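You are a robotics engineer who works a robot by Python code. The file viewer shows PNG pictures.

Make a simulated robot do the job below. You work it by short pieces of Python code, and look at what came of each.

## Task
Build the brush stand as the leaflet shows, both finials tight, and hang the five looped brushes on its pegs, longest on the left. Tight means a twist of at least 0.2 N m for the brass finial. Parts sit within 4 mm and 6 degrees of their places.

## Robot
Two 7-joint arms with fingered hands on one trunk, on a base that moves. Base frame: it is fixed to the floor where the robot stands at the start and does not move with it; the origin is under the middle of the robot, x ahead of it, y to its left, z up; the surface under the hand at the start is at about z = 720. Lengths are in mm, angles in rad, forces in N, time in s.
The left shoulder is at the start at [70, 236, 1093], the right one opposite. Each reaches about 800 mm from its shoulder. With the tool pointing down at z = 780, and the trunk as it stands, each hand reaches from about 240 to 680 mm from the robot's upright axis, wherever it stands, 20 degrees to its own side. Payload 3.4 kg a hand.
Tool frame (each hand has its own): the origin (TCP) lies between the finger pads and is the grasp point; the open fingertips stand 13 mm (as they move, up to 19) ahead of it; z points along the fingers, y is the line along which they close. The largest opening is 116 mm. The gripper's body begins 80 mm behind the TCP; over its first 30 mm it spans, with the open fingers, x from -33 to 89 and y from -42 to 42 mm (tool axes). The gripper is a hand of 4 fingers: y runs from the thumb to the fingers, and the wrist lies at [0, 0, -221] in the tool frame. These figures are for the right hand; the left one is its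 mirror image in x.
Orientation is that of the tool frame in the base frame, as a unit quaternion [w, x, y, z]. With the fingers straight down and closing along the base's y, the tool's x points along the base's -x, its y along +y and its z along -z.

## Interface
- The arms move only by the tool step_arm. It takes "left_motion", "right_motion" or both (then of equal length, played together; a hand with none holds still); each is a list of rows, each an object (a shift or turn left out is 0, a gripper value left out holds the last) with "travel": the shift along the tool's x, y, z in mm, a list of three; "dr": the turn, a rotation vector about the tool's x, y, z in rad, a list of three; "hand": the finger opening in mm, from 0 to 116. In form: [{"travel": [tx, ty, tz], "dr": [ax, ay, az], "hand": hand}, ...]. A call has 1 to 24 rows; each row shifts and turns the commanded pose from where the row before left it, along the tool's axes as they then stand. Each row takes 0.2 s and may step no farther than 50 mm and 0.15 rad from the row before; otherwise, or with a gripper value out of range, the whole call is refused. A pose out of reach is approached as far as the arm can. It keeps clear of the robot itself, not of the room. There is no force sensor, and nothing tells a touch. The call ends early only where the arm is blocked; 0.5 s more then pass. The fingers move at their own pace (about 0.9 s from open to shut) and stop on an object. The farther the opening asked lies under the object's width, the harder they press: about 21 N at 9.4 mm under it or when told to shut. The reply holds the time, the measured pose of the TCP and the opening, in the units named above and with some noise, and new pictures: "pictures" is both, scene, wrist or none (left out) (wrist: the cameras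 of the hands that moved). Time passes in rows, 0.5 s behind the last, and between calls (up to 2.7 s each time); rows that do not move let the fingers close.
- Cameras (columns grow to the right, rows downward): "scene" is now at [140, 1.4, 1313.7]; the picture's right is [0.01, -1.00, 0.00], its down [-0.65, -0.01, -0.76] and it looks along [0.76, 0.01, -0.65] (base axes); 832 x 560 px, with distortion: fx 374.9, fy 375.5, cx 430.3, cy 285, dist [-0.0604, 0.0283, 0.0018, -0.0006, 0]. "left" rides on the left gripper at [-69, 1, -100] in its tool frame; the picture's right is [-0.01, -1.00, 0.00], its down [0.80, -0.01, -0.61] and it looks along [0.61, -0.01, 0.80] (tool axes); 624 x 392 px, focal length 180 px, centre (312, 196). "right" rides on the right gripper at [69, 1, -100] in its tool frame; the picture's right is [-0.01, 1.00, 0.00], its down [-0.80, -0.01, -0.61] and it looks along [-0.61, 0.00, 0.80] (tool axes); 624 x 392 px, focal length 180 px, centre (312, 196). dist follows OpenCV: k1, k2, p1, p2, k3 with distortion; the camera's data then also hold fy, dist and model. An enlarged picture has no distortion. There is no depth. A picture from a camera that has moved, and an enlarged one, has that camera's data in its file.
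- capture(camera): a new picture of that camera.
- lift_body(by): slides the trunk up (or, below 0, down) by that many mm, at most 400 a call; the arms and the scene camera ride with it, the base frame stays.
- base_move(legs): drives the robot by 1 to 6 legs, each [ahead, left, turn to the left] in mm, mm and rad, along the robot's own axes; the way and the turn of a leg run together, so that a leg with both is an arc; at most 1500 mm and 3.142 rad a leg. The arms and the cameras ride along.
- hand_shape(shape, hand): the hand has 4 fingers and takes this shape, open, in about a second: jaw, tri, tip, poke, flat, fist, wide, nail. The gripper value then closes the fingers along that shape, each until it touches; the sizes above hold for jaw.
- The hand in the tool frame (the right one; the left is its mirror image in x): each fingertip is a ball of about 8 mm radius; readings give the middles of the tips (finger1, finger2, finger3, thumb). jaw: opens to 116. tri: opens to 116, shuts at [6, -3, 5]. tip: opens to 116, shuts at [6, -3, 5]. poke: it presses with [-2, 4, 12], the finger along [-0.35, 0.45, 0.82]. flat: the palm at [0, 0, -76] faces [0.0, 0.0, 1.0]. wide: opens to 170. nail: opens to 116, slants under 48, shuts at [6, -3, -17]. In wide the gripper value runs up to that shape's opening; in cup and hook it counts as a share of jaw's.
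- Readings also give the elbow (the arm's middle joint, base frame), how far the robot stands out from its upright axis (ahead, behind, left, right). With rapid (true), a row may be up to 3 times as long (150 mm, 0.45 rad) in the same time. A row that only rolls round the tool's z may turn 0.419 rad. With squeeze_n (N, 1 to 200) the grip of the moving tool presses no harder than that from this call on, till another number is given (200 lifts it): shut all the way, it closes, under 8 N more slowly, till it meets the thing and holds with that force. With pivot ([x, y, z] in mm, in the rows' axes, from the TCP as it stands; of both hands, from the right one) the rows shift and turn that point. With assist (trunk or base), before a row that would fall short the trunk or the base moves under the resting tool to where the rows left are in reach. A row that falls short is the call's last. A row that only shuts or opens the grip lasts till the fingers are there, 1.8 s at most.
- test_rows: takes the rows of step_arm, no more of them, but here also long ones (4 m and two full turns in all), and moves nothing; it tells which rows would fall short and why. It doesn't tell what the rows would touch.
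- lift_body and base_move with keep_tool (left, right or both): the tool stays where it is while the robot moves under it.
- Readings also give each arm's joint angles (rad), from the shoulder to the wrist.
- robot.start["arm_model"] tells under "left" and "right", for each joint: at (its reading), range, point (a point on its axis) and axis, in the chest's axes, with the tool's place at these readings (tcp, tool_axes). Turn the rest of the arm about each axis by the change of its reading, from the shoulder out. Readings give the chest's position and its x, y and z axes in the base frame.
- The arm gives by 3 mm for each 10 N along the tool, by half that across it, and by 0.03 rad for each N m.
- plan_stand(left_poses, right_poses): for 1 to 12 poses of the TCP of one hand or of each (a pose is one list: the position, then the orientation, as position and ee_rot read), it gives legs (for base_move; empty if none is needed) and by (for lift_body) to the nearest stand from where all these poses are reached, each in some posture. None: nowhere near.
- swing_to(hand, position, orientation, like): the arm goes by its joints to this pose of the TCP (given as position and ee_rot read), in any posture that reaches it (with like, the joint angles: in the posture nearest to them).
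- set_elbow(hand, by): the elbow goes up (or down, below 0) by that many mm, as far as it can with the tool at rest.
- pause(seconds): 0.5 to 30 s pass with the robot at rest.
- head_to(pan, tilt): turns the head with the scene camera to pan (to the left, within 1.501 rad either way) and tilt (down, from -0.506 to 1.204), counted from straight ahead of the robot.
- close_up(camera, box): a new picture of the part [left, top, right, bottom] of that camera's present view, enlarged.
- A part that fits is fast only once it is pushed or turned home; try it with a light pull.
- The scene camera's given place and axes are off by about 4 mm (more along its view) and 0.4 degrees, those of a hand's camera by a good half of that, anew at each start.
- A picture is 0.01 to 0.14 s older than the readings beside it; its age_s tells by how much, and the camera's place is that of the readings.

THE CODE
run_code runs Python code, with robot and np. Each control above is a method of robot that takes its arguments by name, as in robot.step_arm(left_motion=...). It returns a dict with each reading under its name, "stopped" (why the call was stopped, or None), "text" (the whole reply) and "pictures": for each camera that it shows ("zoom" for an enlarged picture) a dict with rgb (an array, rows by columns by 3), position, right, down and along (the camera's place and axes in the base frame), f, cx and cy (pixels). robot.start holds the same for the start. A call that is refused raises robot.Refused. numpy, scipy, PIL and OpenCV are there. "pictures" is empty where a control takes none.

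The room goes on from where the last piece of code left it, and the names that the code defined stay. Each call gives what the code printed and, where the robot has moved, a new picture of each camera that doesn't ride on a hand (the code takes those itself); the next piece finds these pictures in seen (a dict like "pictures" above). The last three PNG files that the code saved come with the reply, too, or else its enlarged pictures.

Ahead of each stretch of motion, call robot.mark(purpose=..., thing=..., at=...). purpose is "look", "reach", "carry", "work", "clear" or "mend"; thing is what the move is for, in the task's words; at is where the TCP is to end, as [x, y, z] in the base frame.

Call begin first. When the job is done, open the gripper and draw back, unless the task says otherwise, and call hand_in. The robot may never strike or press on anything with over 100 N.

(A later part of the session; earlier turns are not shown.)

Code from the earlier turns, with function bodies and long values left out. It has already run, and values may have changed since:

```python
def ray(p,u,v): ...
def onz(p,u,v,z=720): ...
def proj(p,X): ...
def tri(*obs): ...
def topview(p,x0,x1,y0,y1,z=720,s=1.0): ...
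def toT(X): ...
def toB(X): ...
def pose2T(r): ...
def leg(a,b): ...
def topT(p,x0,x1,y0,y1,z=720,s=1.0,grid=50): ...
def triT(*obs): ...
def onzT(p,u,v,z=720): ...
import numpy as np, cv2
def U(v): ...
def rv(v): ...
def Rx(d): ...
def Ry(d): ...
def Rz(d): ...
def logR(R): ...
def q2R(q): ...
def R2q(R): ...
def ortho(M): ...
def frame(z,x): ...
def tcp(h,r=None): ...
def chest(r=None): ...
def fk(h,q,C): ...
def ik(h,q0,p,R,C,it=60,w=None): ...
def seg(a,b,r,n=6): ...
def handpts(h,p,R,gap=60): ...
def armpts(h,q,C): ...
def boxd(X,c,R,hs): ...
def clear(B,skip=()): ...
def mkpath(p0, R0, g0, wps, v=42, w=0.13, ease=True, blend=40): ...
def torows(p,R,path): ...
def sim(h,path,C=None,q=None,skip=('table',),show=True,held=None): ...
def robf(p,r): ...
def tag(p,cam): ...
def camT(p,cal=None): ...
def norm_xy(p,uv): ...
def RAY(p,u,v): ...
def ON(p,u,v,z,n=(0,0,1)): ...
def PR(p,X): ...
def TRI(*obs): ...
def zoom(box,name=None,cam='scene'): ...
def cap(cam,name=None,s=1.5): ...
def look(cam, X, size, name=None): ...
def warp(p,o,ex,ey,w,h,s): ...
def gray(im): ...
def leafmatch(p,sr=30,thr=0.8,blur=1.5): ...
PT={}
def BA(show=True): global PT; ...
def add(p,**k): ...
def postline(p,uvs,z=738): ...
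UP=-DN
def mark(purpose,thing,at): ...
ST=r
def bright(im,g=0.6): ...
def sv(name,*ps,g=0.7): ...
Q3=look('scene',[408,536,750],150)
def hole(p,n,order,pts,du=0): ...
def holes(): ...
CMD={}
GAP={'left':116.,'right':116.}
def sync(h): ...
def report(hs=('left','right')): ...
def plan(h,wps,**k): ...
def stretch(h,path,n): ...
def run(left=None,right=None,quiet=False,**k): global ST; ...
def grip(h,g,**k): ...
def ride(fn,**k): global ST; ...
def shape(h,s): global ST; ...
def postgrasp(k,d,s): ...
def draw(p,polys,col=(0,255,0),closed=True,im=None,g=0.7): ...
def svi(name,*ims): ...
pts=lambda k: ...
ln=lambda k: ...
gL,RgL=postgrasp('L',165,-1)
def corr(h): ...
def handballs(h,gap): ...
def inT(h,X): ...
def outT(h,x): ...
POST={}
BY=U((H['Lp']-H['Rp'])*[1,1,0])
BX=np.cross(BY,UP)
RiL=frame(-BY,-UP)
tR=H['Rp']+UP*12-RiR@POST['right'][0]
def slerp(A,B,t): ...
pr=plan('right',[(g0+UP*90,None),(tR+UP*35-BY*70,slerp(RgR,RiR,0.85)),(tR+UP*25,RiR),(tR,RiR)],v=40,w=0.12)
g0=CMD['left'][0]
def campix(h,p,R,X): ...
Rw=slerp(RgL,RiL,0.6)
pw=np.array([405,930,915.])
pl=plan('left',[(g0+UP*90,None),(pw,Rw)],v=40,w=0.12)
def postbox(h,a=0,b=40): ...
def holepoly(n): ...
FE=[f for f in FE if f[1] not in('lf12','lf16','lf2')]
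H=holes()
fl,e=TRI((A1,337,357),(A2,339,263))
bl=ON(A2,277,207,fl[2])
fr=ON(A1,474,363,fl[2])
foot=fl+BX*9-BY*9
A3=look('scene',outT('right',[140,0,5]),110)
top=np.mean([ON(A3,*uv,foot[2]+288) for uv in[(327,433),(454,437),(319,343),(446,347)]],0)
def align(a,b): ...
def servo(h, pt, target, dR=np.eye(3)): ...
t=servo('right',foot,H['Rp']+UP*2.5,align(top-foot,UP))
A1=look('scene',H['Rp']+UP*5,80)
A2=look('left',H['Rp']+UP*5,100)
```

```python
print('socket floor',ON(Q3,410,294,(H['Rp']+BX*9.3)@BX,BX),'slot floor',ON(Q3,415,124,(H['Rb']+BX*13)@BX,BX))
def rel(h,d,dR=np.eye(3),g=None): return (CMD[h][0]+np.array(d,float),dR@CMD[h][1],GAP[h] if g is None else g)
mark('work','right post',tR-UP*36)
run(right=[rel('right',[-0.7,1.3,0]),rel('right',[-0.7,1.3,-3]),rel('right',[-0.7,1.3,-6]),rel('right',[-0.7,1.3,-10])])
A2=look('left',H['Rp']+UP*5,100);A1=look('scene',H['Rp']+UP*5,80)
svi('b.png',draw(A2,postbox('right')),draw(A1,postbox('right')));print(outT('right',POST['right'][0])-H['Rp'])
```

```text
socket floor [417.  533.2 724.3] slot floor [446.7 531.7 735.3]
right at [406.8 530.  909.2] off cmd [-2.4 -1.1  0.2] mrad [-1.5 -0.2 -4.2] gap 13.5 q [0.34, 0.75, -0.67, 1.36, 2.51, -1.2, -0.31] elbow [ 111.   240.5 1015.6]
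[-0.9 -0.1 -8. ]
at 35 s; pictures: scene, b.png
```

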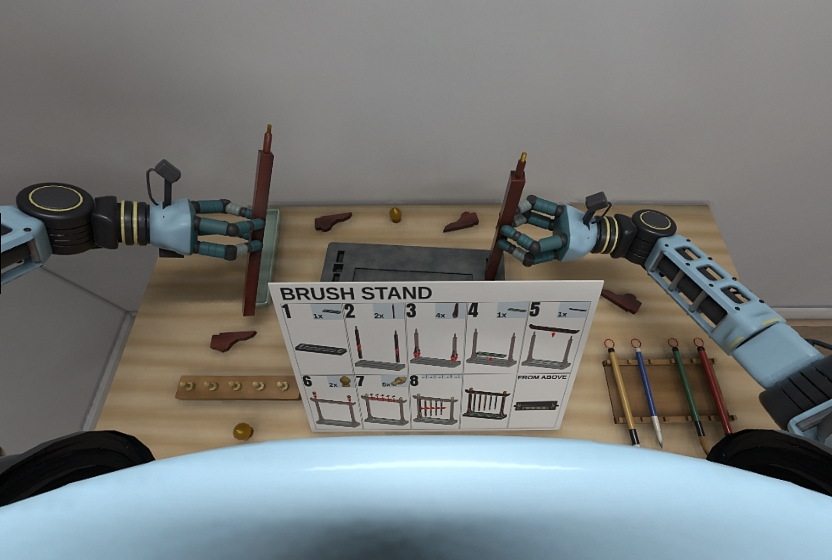

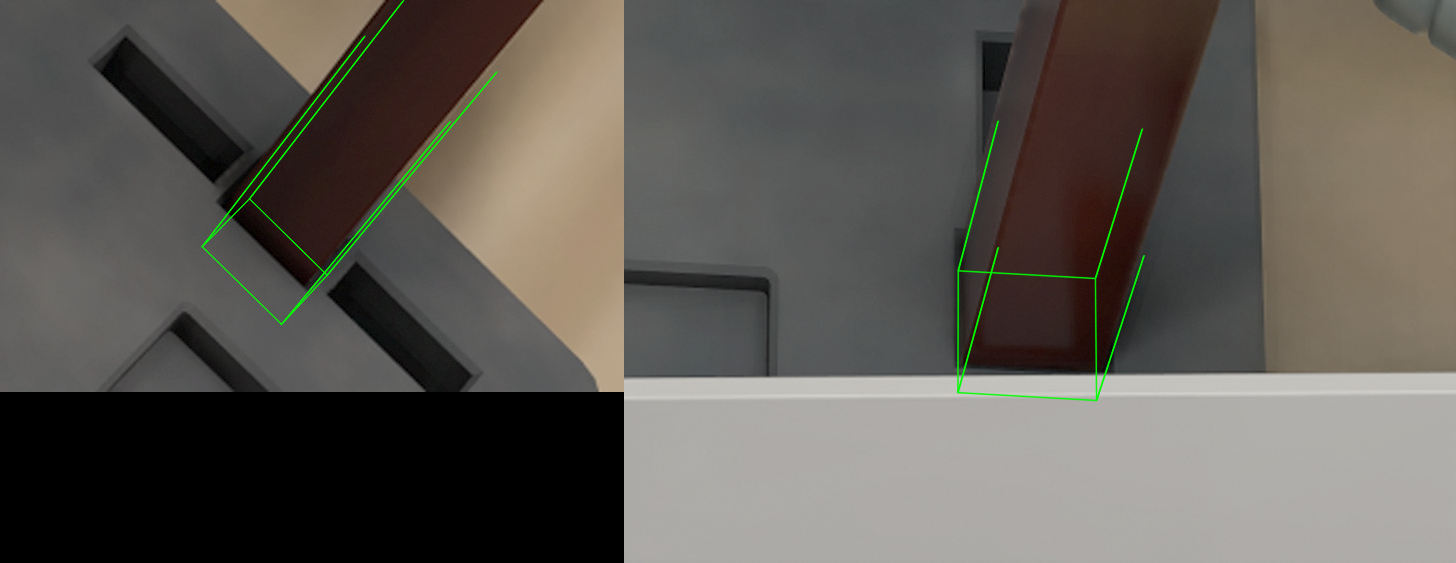

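```python
run(right=[rel('right',[0.3,0,-d]) for d in(4,8,12,15,17,19,20)])
print(outT('right',POST['right'][0])-H['Rp'],ST['right_fingertips'])
A3=look('scene',outT('right',[140,0,5]),110)
svi('a.png',draw(A3,postbox('right',288,250)))
```

```text
right at [406.7 530.3 893.2] off cmd [-2.8 -0.8  4.2] mrad [ 1.5 -5.3  0.3] gap 13.5 q [0.35, 0.7, -0.67, 1.28, 2.49, -1.24, -0.35] elbow [ 117.   248.6 1010.1]
[ -0.1   0.7 -24. ] [[18.8, 13.4, 4.0], [-18.9, 14.3, 4.0], [-19.2, -13.4, 4.0], [19.1, -13.2, 4.3]]
at 37 s; pictures: scene, a.png
```

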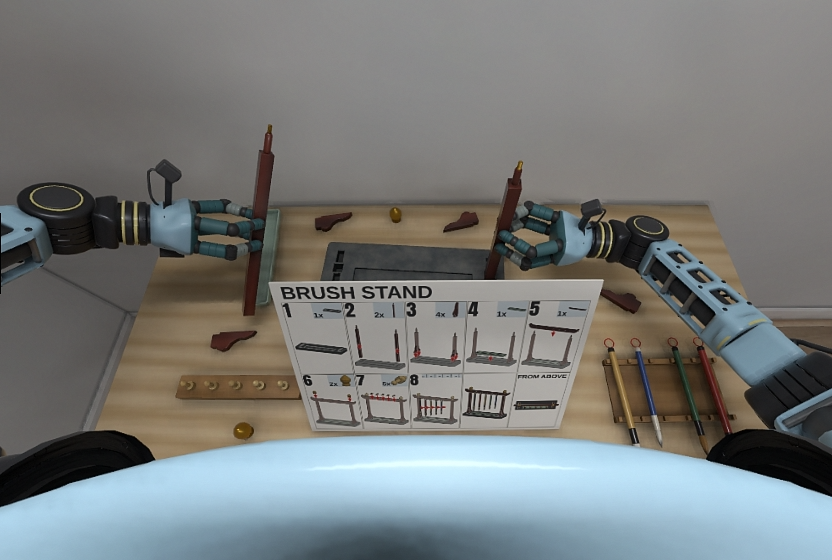

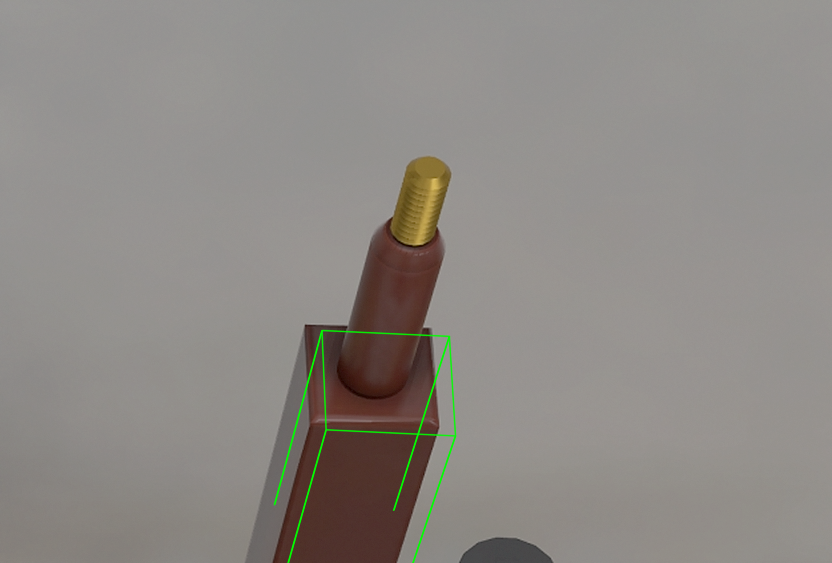

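```python
run(right=[rel('right',[0,0,d]) for d in(3,5,6.5)])
print(outT('right',POST['right'][0])-H['Rp'],ST['right_fingertips'])
A4=look('scene',outT('right',[140,0,5]),110)
svi('a.png',draw(A4,postbox('right',288,250)))
for p,uv in((A3,(427,167)),): print(ON(p,*uv,749-24+329))
```

```text
right at [406.5 531.3 894.9] off cmd [-3.1  0.2 -0.6] mrad [-2.9  0.2 -1.1] gap 13.8 q [0.34, 0.72, -0.67, 1.3, 2.49, -1.22, -0.34] elbow [ 115.1  249.1 1008.6]
[ -1.3   0.9 -22.3] [[18.8, 13.4, 4.0], [-18.9, 14.3, 4.0], [-19.2, -13.4, 4.0], [19.1, -13.2, 4.3]]
[ 405.6  538.4 1054. ]
at 39 s; pictures: scene, a.png
```

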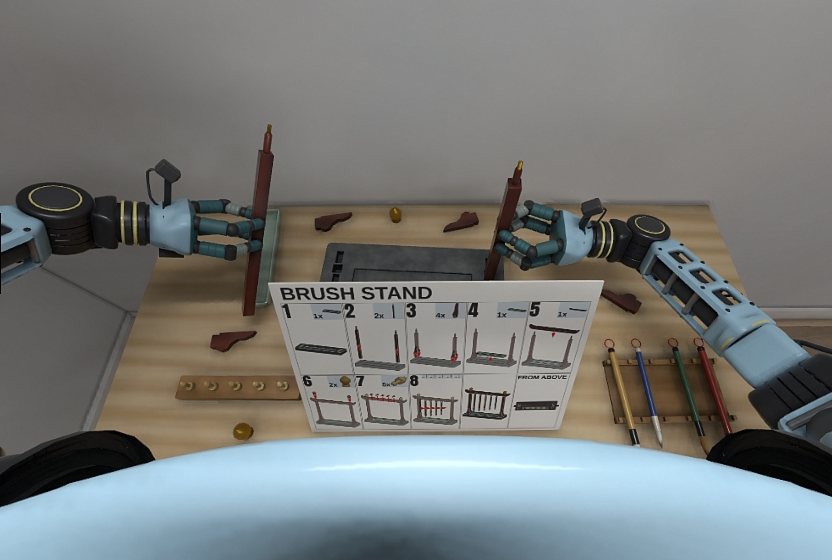

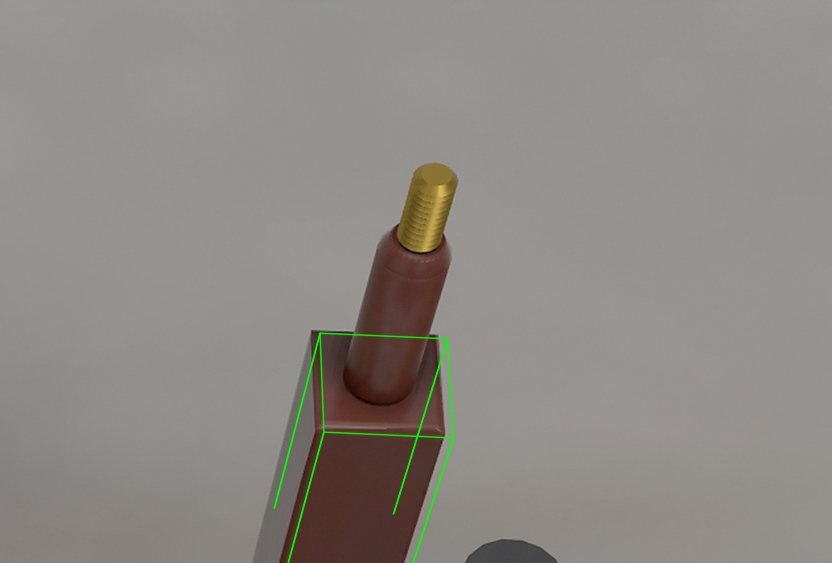

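```python
def brass(p):
    im=p['rgb'].astype(float);m=((im[...,0]>90)&(im[...,1]>0.68*im[...,0])&(im[...,2]<0.55*im[...,0])).astype(np.uint8)
    m=cv2.morphologyEx(m,cv2.MORPH_CLOSE,np.ones((7,7),np.uint8));n,lab,st,c=cv2.connectedComponentsWithStats(m);k=1+st[1:,4].argmax();return c[k],st[k,4]
for p in(A3,A4): c,a=brass(p);print(c,a,ON(p,*c,H['Rp'][0],(1,0,0)))
run(right=[rel('right',[0,0,d]) for d in(1,2.2)])
A5=look('scene',outT('right',[140,0,5]),110);c,a=brass(A5);print(c,a,ON(A5,*c,H['Rp'][0],(1,0,0)))
print(outT('right',POST['right'][0])-H['Rp'],ST['right_fingertips'])
A2=look('left',H['Rp']+UP*5,100);svi('b.png',draw(A2,holepoly('Rf')+holepoly('Rb')))
```

```text
[423.2 198.4] 2478 [ 407.8  537.  1046.2]
[430.  205.1] 2474 [ 407.8  537.3 1047.4]
right at [408.1 531.7 898.6] off cmd [-1.5  0.5  0.9] mrad [-2.9  0.2 -1.1] gap 13.8 q [0.34, 0.72, -0.67, 1.31, 2.49, -1.22, -0.33] elbow [ 112.6  250.  1008.5]
[434.8 222. ] 2528 [ 407.8  537.  1049.4]
[  0.3   1.3 -18.6] [[18.8, 13.4, 4.0], [-18.9, 14.3, 4.0], [-19.2, -13.4, 4.0], [19.1, -13.2, 4.3]]
at 40 s; pictures: scene, b.png
```

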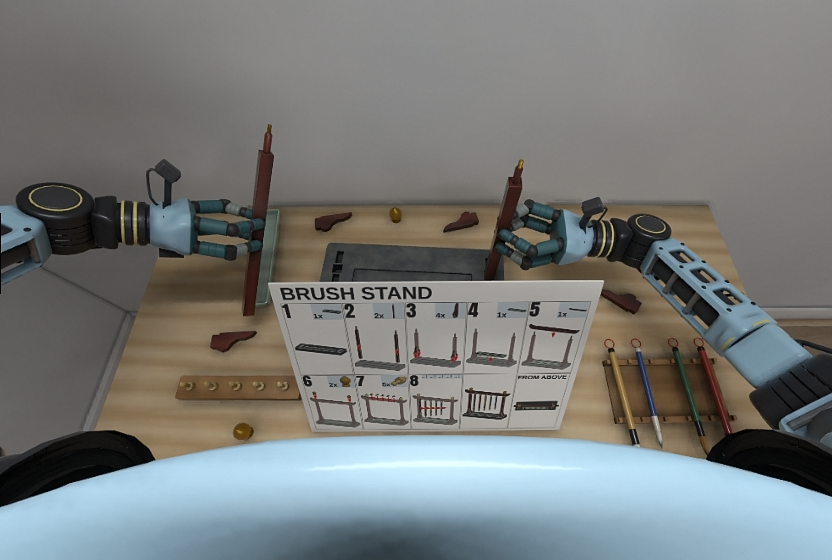

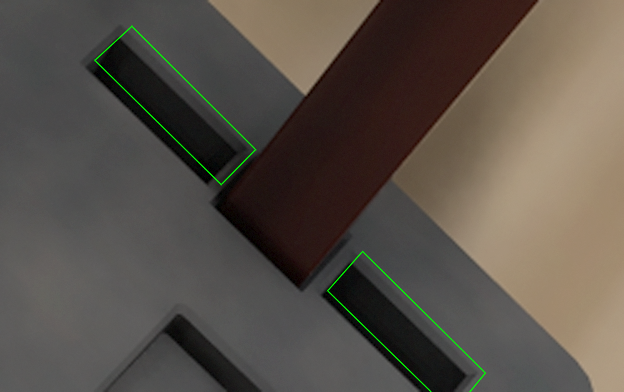

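```python
for p in(A3,A4,A5): camT(p);print(p['_o'],1000*p['_M'][:,2],norm_xy(p,brass(p)[0])*1000)
def same(p,ref):
    q={k:v for k,v in p.items()};camT(ref);q['_o']=ref['_o'];q['_M']=ref['_M'];return q
for p in(A3,A4,A5): print(ON(same(p,A3),*brass(p)[0],H['Rp'][0],(1,0,0)))
A6=look('scene',H['Rp']+UP*5,80);svi('a.png',draw(same(A6,A1),holepoly('Rp')+holepoly('Rb')),draw(A1,holepoly('Rp')+holepoly('Rb')))
print(ST['text'])
```

```text
[  64.   650.4 1397. ] [ 452.2   -0.6 -891.9] [[ 242.  -323.2]]
[  66.2  650.3 1396.6] [ 450.8   -0.5 -892.6] [[ 242.6 -324. ]]
[  66.1  650.2 1396.6] [ 450.8   -0.5 -892.6] [[ 243.9 -327.3]]
[ 407.8  537.  1046.2]
[ 407.8  536.9 1046.7]
[ 407.8  536.7 1048.8]
time: 39.9
left_position: [1415.7, 120.2, 915.9]
left_ee_rot: [0.09, 0.72, 0.498, -0.476]
left_finger_gap: 14.2
left_shape: jaw
left_fingertips: [[-19.2, 13.0, 4.7], [18.6, 12.9, 5.0], [18.5, -14.4, 3.7], [-19.2, -14.1, 4.0]]
left_joint angles: [0.756, 1.442, -1.22, 1.7, 2.601, -0.833, 0.307]
left_elbow: [1473.7, 518.4, 1166.9]
right_position: [1057.6, -55.8, 898.6]
right_ee_rot: [-0.131, 0.696, 0.138, 0.692]
right_finger_gap: 13.8
right_shape: jaw
right_fingertips: [[18.8, 13.4, 4.0], [-18.9, 14.3, 4.0], [-19.2, -13.4, 4.0], [19.1, -13.2, 4.3]]
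right_joint angles: [0.342, 0.719, -0.667, 1.311, 2.494, -1.222, -0.332]
right_elbow: [675.6, 88.1, 1008.5]
right joints allow a turn about the tool's z of: [3.491, -2.793]
trunk travel left (down, up): [-713.0, 227.0]
robot x, y, heading: [963.7, 410.3, -1.124]
stands out: [510.0, 263.0, 562.0, 477.0]
chest position: [965.9, 407.0, 1207.0]
chest axes: [[0.4335, -0.9012, -0.0022], [0.9012, 0.4335, -0.0006], [0.0015, -0.0018, 1.0]]
head pan, tilt: [0.002, 1.101]
at 40 s; pictures: a.png
```

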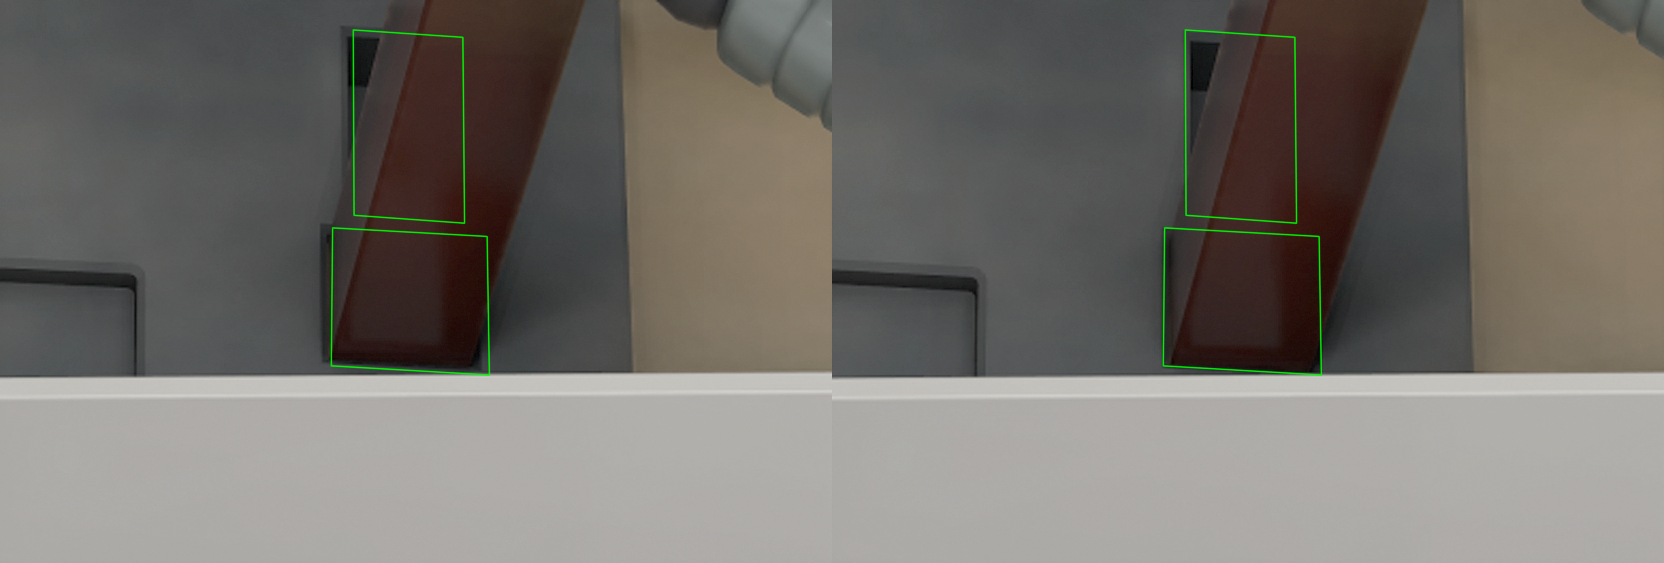

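```python
def tipz(h='right',n='Rp'):
    p=look('scene',outT(h,POST[h][1]+U(POST[h][1]-POST[h][0])*25),110);X=ON(p,*brass(p)[0],H[n][0],(1,0,0));print('   tip',X,'cmd z',round(CMD[h][0][2],1),'tip-cmd',round(X[2]-CMD[h][0][2],1));return p
mark('mend','right post',CMD['right'][0]-UP*12)
run(right=[rel('right',[0,0,d]) for d in(6,14,20,23)]+[rel('right',[0,0,d]) for d in(20,15,9,3,-1,-3)]);tipz()
run(right=[rel('right',[0,0,-d]) for d in(3,5,7,9)]);tipz();print(ST['right_fingertips'])
```

```text
right at [408.  530.8 894.3] off cmd [-1.6 -0.3 -0.4] mrad [-1.5 -0.2 -1.4] gap 13.8 q [0.35, 0.72, -0.68, 1.3, 2.5, -1.23, -0.35] elbow [ 116.1  244.6 1008.3]
   tip [ 407.8  535.9 1047.1] cmd z 894.7 tip-cmd 152.4
right at [408.3 530.2 893.7] off cmd [-1.3 -0.9  8. ] mrad [ 4.3 -6.1  0.3] gap 13.8 q [0.36, 0.7, -0.68, 1.26, 2.5, -1.24, -0.36] elbow [ 119.   253.4 1006.8]
   tip [ 407.8  536.  1045.4] cmd z 885.7 tip-cmd 159.7
[[18.8, 13.4, 4.0], [-18.9, 14.3, 4.0], [-19.2, -13.4, 4.0], [19.1, -13.2, 4.3]]
at 44 s; pictures: scene, 128_zoom.png, 131_zoom.png
```

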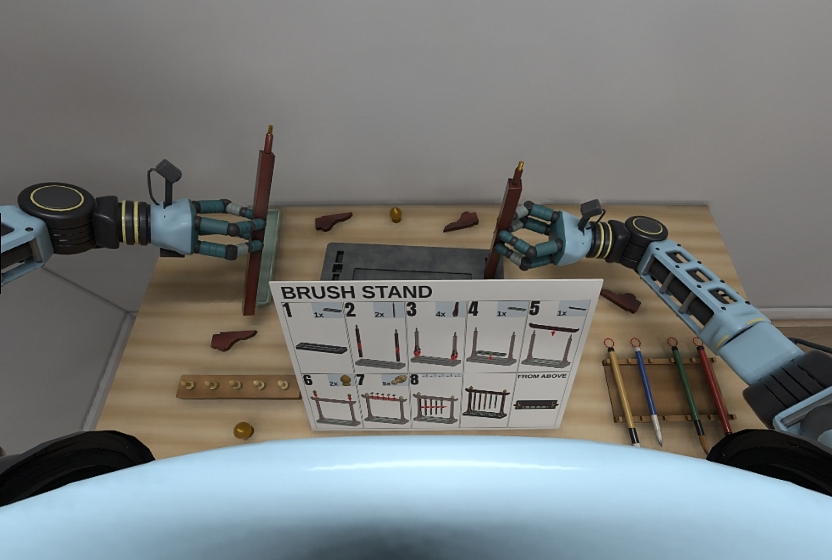

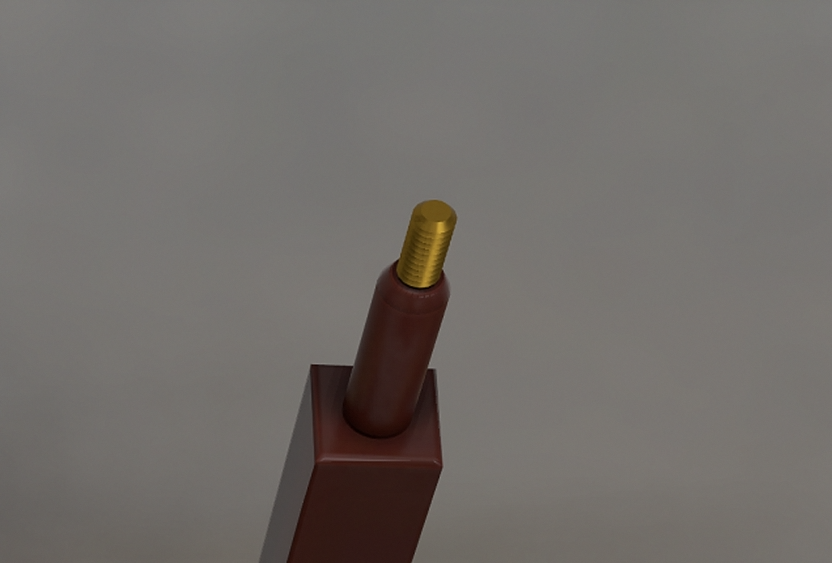

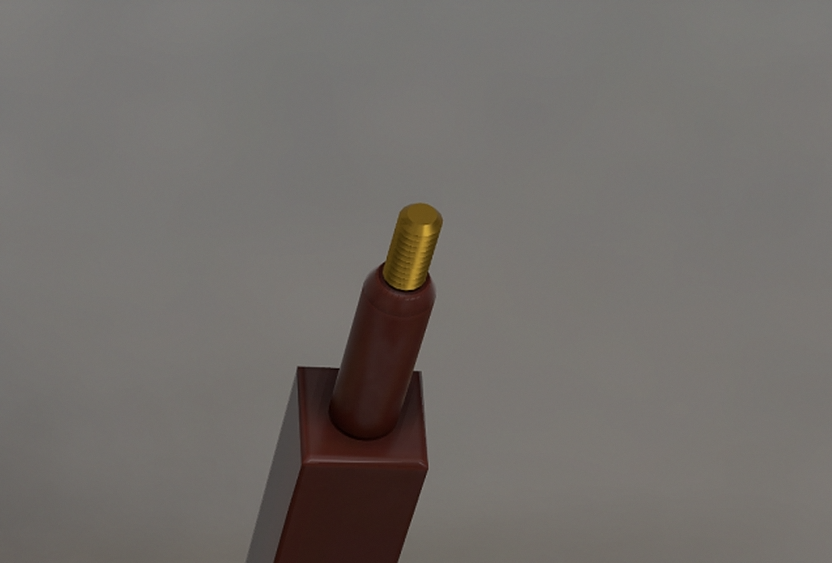

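```python
mark('work','right post',CMD['right'][0]+UP*10)
run(right=[rel('right',[0,0,d]) for d in(4,7,9,10.5)]);p=tipz();sv('a.png',p)
```

```text
right at [407.4 531.1 894.5] off cmd [-2.1 -0.1 -1.7] mrad [-3.2 -1.2 -2.5] gap 13.7 q [0.35, 0.72, -0.67, 1.31, 2.5, -1.22, -0.34] elbow [ 113.5  247.8 1007. ]
   tip [ 407.8  537.3 1048.2] cmd z 896.2 tip-cmd 151.9
at 45 s; pictures: scene, a.png
```

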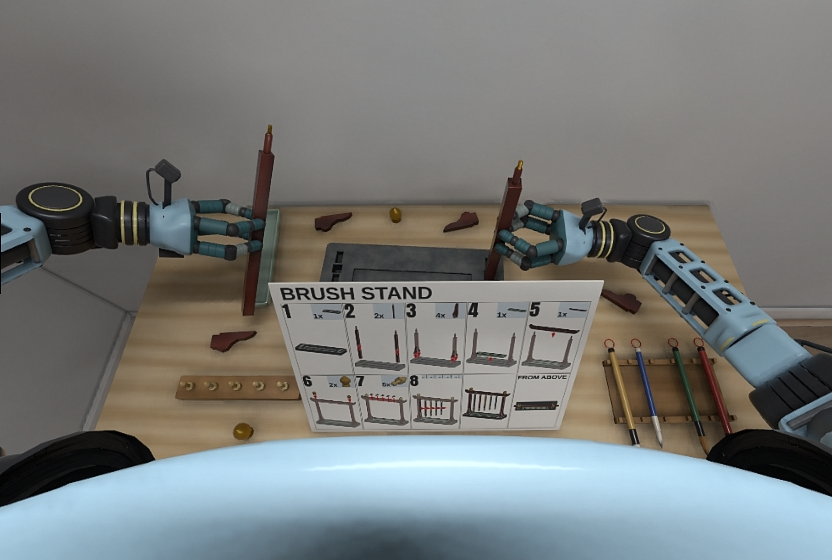

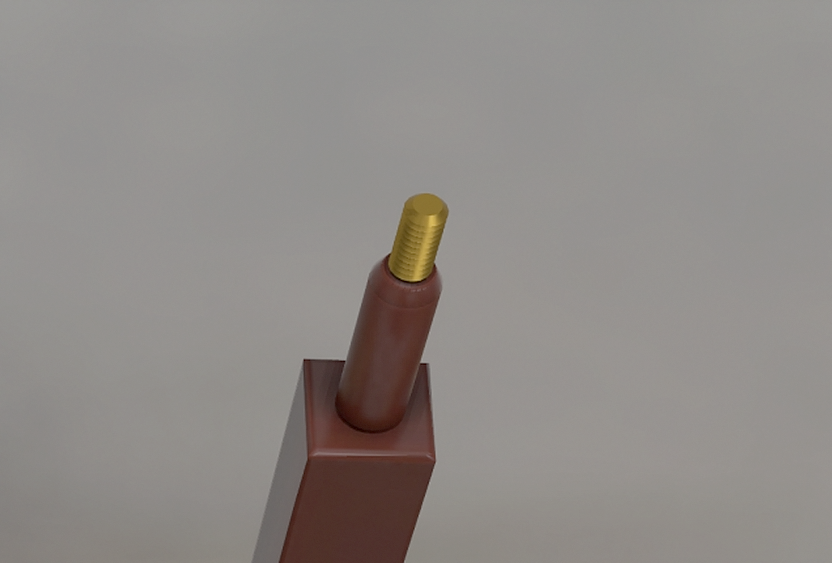

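```python
mark('work','right post',CMD['right'][0]-UP*4)
run(right=[rel('right',[0,0,-d]) for d in(2.5,4.5)],quiet=True)
mark('clear','right post',CMD['right'][0]-BY*120)
grip('right',50,quiet=True)
POST['left']=(np.array([166.3,-0.8,5.8]),np.array([-121.5,-0.4,5.3]))
tL=H['Lp']+UP*12-RiL@POST['left'][0]
pr=plan('right',[rel('right',-BY*45+UP*2,g=60),rel('right',-BY*120-BX*35+UP*10,g=60)],v=30)
pl=plan('left',[(tL+UP*22+BY*15,RiL),(tL,RiL)],v=30,w=0.11)
sim('right',pr);sim('left',pl,held=seg([165,0,5],[-166,0,5],11,12))
mark('carry','left post',tL)
run(left=pl,right=pr)
A1=look('scene',H['Lp']+UP*10,110);A2=look('right',H['Lp']+UP*10,130)
svi('a.png',draw(A1,postbox('left')+holepoly('Lp')+holepoly('Lb')));svi('b.png',draw(A2,postbox('left')+holepoly('Lp')),bright(A2['rgb']))
A3=look('scene',outT('left',[-140,0,5]),110)
svi('c.png',draw(A3,postbox('left',288,250)))
```

```text
right 6 rows; ik err 0.1 q [0.22, 0.93, -0.56, 1.24, 2.63, -1.47, -0.43] elbow [  80.4  204.4 1039.9] {'hand-strut': (48, 0)}
left 10 rows; ik err 0.1 q [0.76, 0.81, -1.13, 0.97, 2.81, -1.52, -0.44] elbow [ 171.1 1066.2 1065.2] {'held-table': (31, 9), 'held-base': (1, 9)}
left at [428.3 839.9 927.9] off cmd [-0.3 -0.   0.4] mrad [ 5.1 -2.8 -1.1] gap 14.2 q [0.58, 0.73, -0.73, 1.0, 2.52, -1.58, -0.32] elbow [ 155.3 1053.4 1036.7]
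right at [364.8 413.4 902.2] off cmd [-2.1 -0.2  0.5] mrad [-3.6 -2.5 -1.1] gap 59.3 q [0.13, 0.86, -0.39, 1.27, 2.51, -1.5, -0.37] elbow [  73.7  212.5 1023.5]
at 50 s; pictures: scene, a.png, b.png, c.png
```

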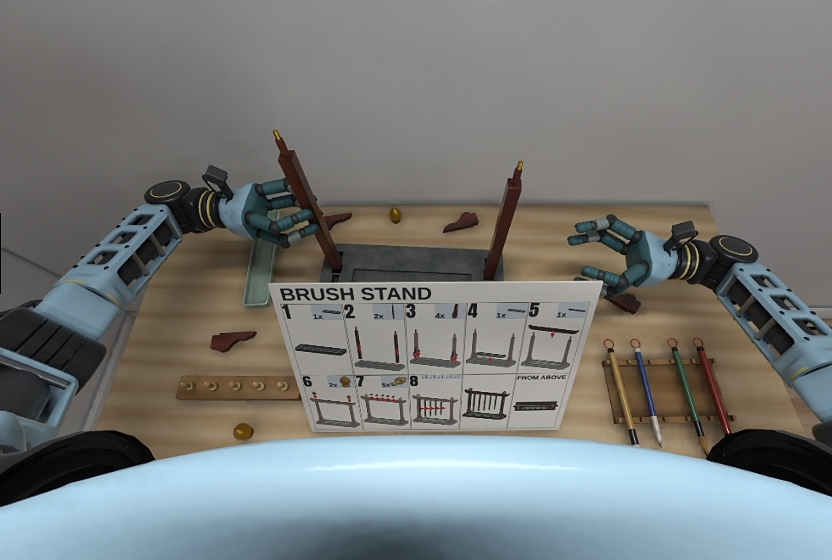

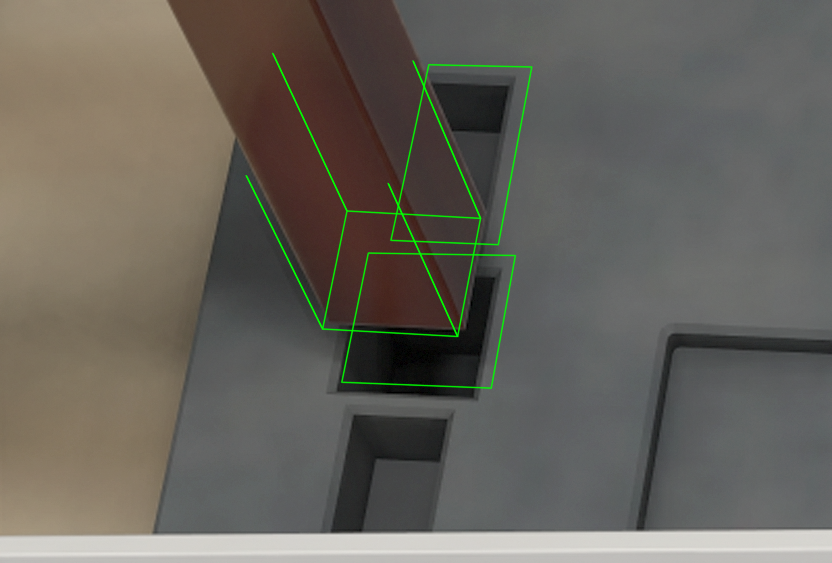

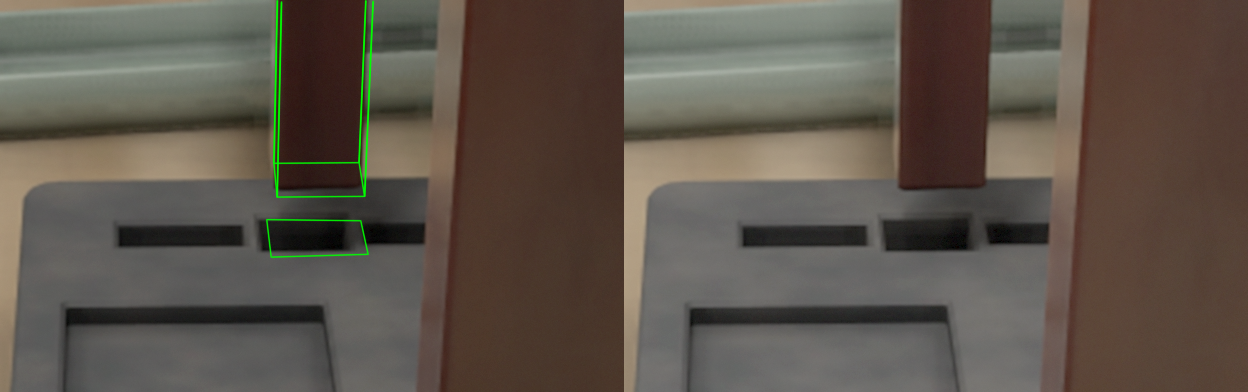

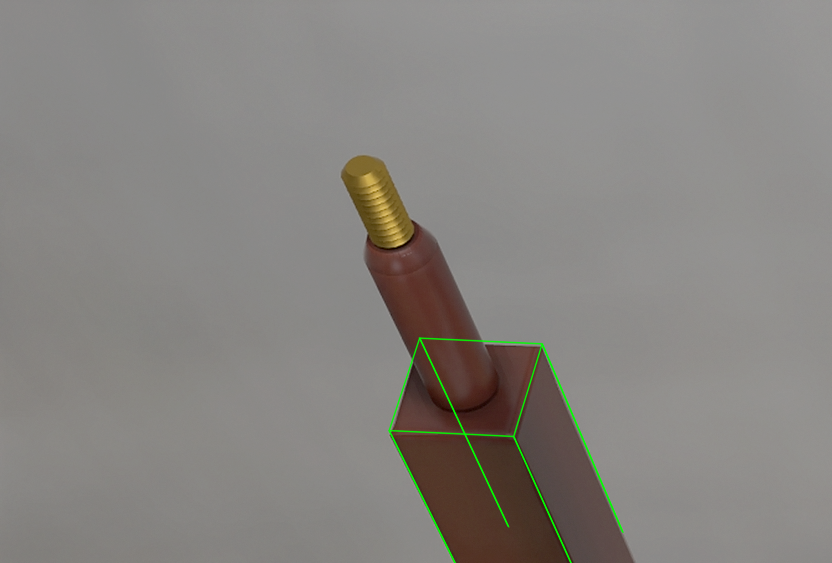

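```python
pf,e=TRI((A1,464,329),(A2,275,188));sf,e2=TRI((A1,477,400),(A2,257,253));sb,e3=TRI((A1,502,268),(A2,352,251));sl,e4=TRI((A1,327,393),(A2,254,216));print(pf,e,sf,e2,sb,e3,sl,e4)
foot=pf+BX*9+BY*9;sock=(sb+sl)/2;print('foot',foot,'socket',sock,inT('left',foot))
top=np.mean([ON(A3,*uv,foot[2]+288) for uv in[(391,431),(515,436),(542,345),(420,338)]],0);print(top-foot)
POST['left']=(inT('left',foot),inT('left',top))
t=servo('left',foot,sock+UP*2.5,align(top-foot,UP))
run(left=plan('left',[t],v=8))
A1=look('scene',sock+UP*5,80);A2=look('right',sock+UP*5,100)
svi('a.png',bright(A1['rgb']),bright(A2['rgb']));print(outT('left',POST['left'][0])-sock)
```

```text
[417.5 825.1 764.1] [0.1 0.1] [414.4 826.2 749.8] [0.3 0.3] [434.2 824.7 750.2] [0.4 0.4] [415.8 846.5 749.3] [0.3 0.3]
foot [427.1 833.5 764.1] socket [425.  835.6 749.8] [163.8  -1.2   7.3]
[ -2.6  -1.  288. ]
left at [427.2 843.  914.9] off cmd [-0.8  0.4 -0.8] mrad [-2.9 -0.1  1.7] gap 14.2 q [0.58, 0.7, -0.73, 0.93, 2.52, -1.61, -0.34] elbow [ 160.2 1043.7 1035.2]
[-0.9 -0.9  1.4]
at 51 s; pictures: scene, a.png
```

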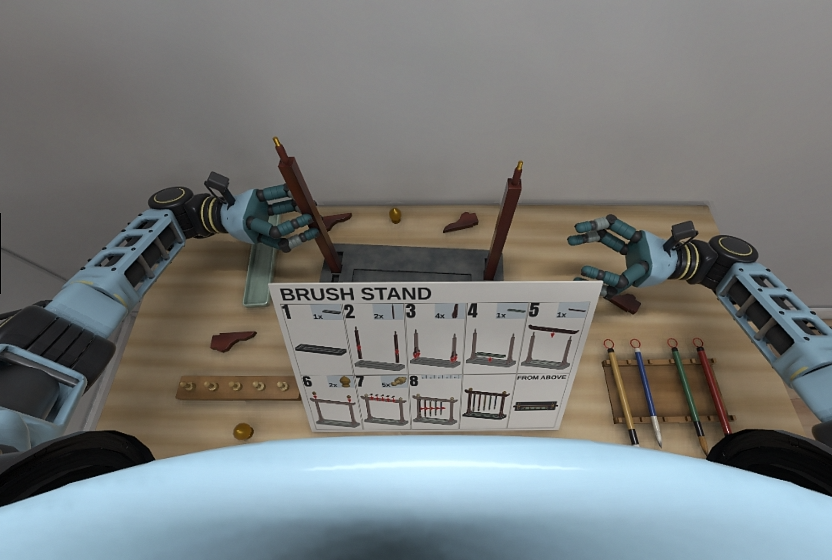

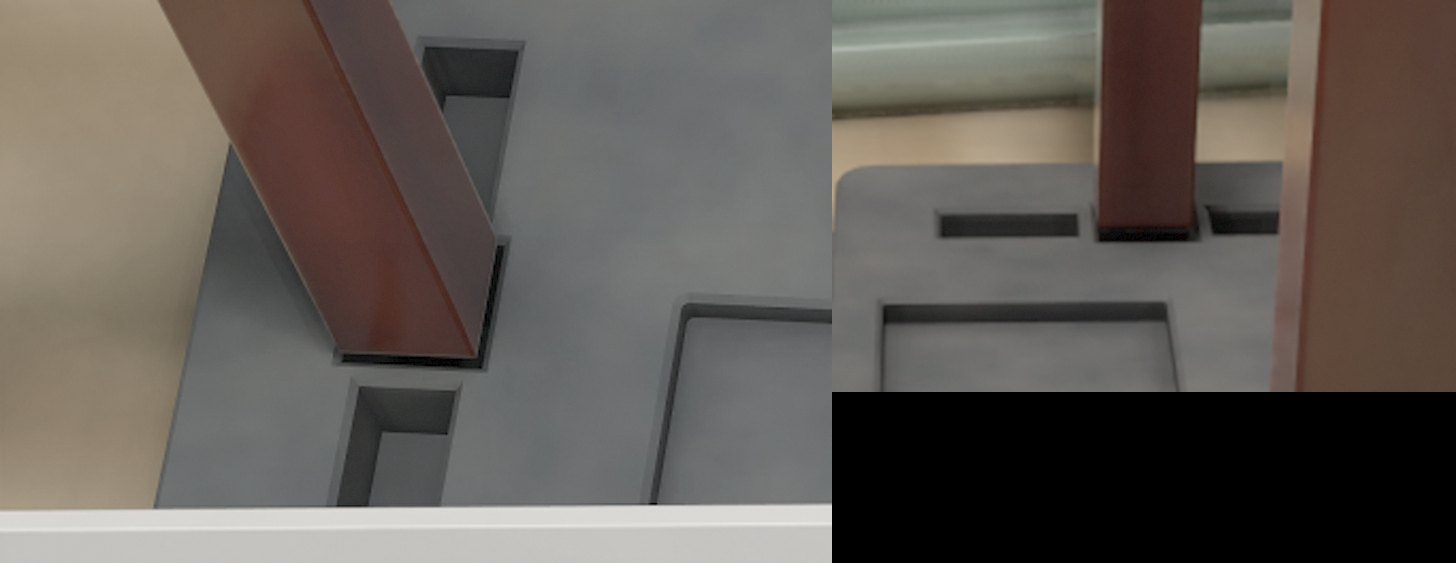

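```python
H['Lp']=sock
mark('work','left post',CMD['left'][0]-UP*27)
run(left=[rel('left',[0,0,-d]) for d in(3,7,12,18,23,26,29,31)]);tipz('left','Lp');print(outT('left',POST['left'][0])-sock)
run(left=[rel('left',[0,0,d]) for d in(3,6,8)]);p=tipz('left','Lp');print(outT('left',POST['left'][0])-sock)
A2=look('right',sock+UP*5,100);sv('a.png',p,A2)
```

```text
left at [428.9 842.5 888.9] off cmd [ 0.9 -0.1  4.2] mrad [-5.3 -3.8  0. ] gap 14.4 q [0.62, 0.61, -0.75, 0.74, 2.48, -1.68, -0.43] elbow [ 173.1 1026.7 1030.4]
   tip [ 425.   835.8 1048.8] cmd z 884.7 tip-cmd 164.1
[  1.4  -1.8 -24.6]
left at [428.1 841.9 891.3] off cmd [ 0.1 -0.7 -1.4] mrad [-1.2  0.9  0. ] gap 14.4 q [0.61, 0.63, -0.74, 0.79, 2.48, -1.66, -0.41] elbow [ 169.4 1032.  1029.2]
   tip [ 425.   835.9 1051.2] cmd z 892.7 tip-cmd 158.5
[ -0.1  -1.7 -22.2]
at 54 s; pictures: scene, a.png
```

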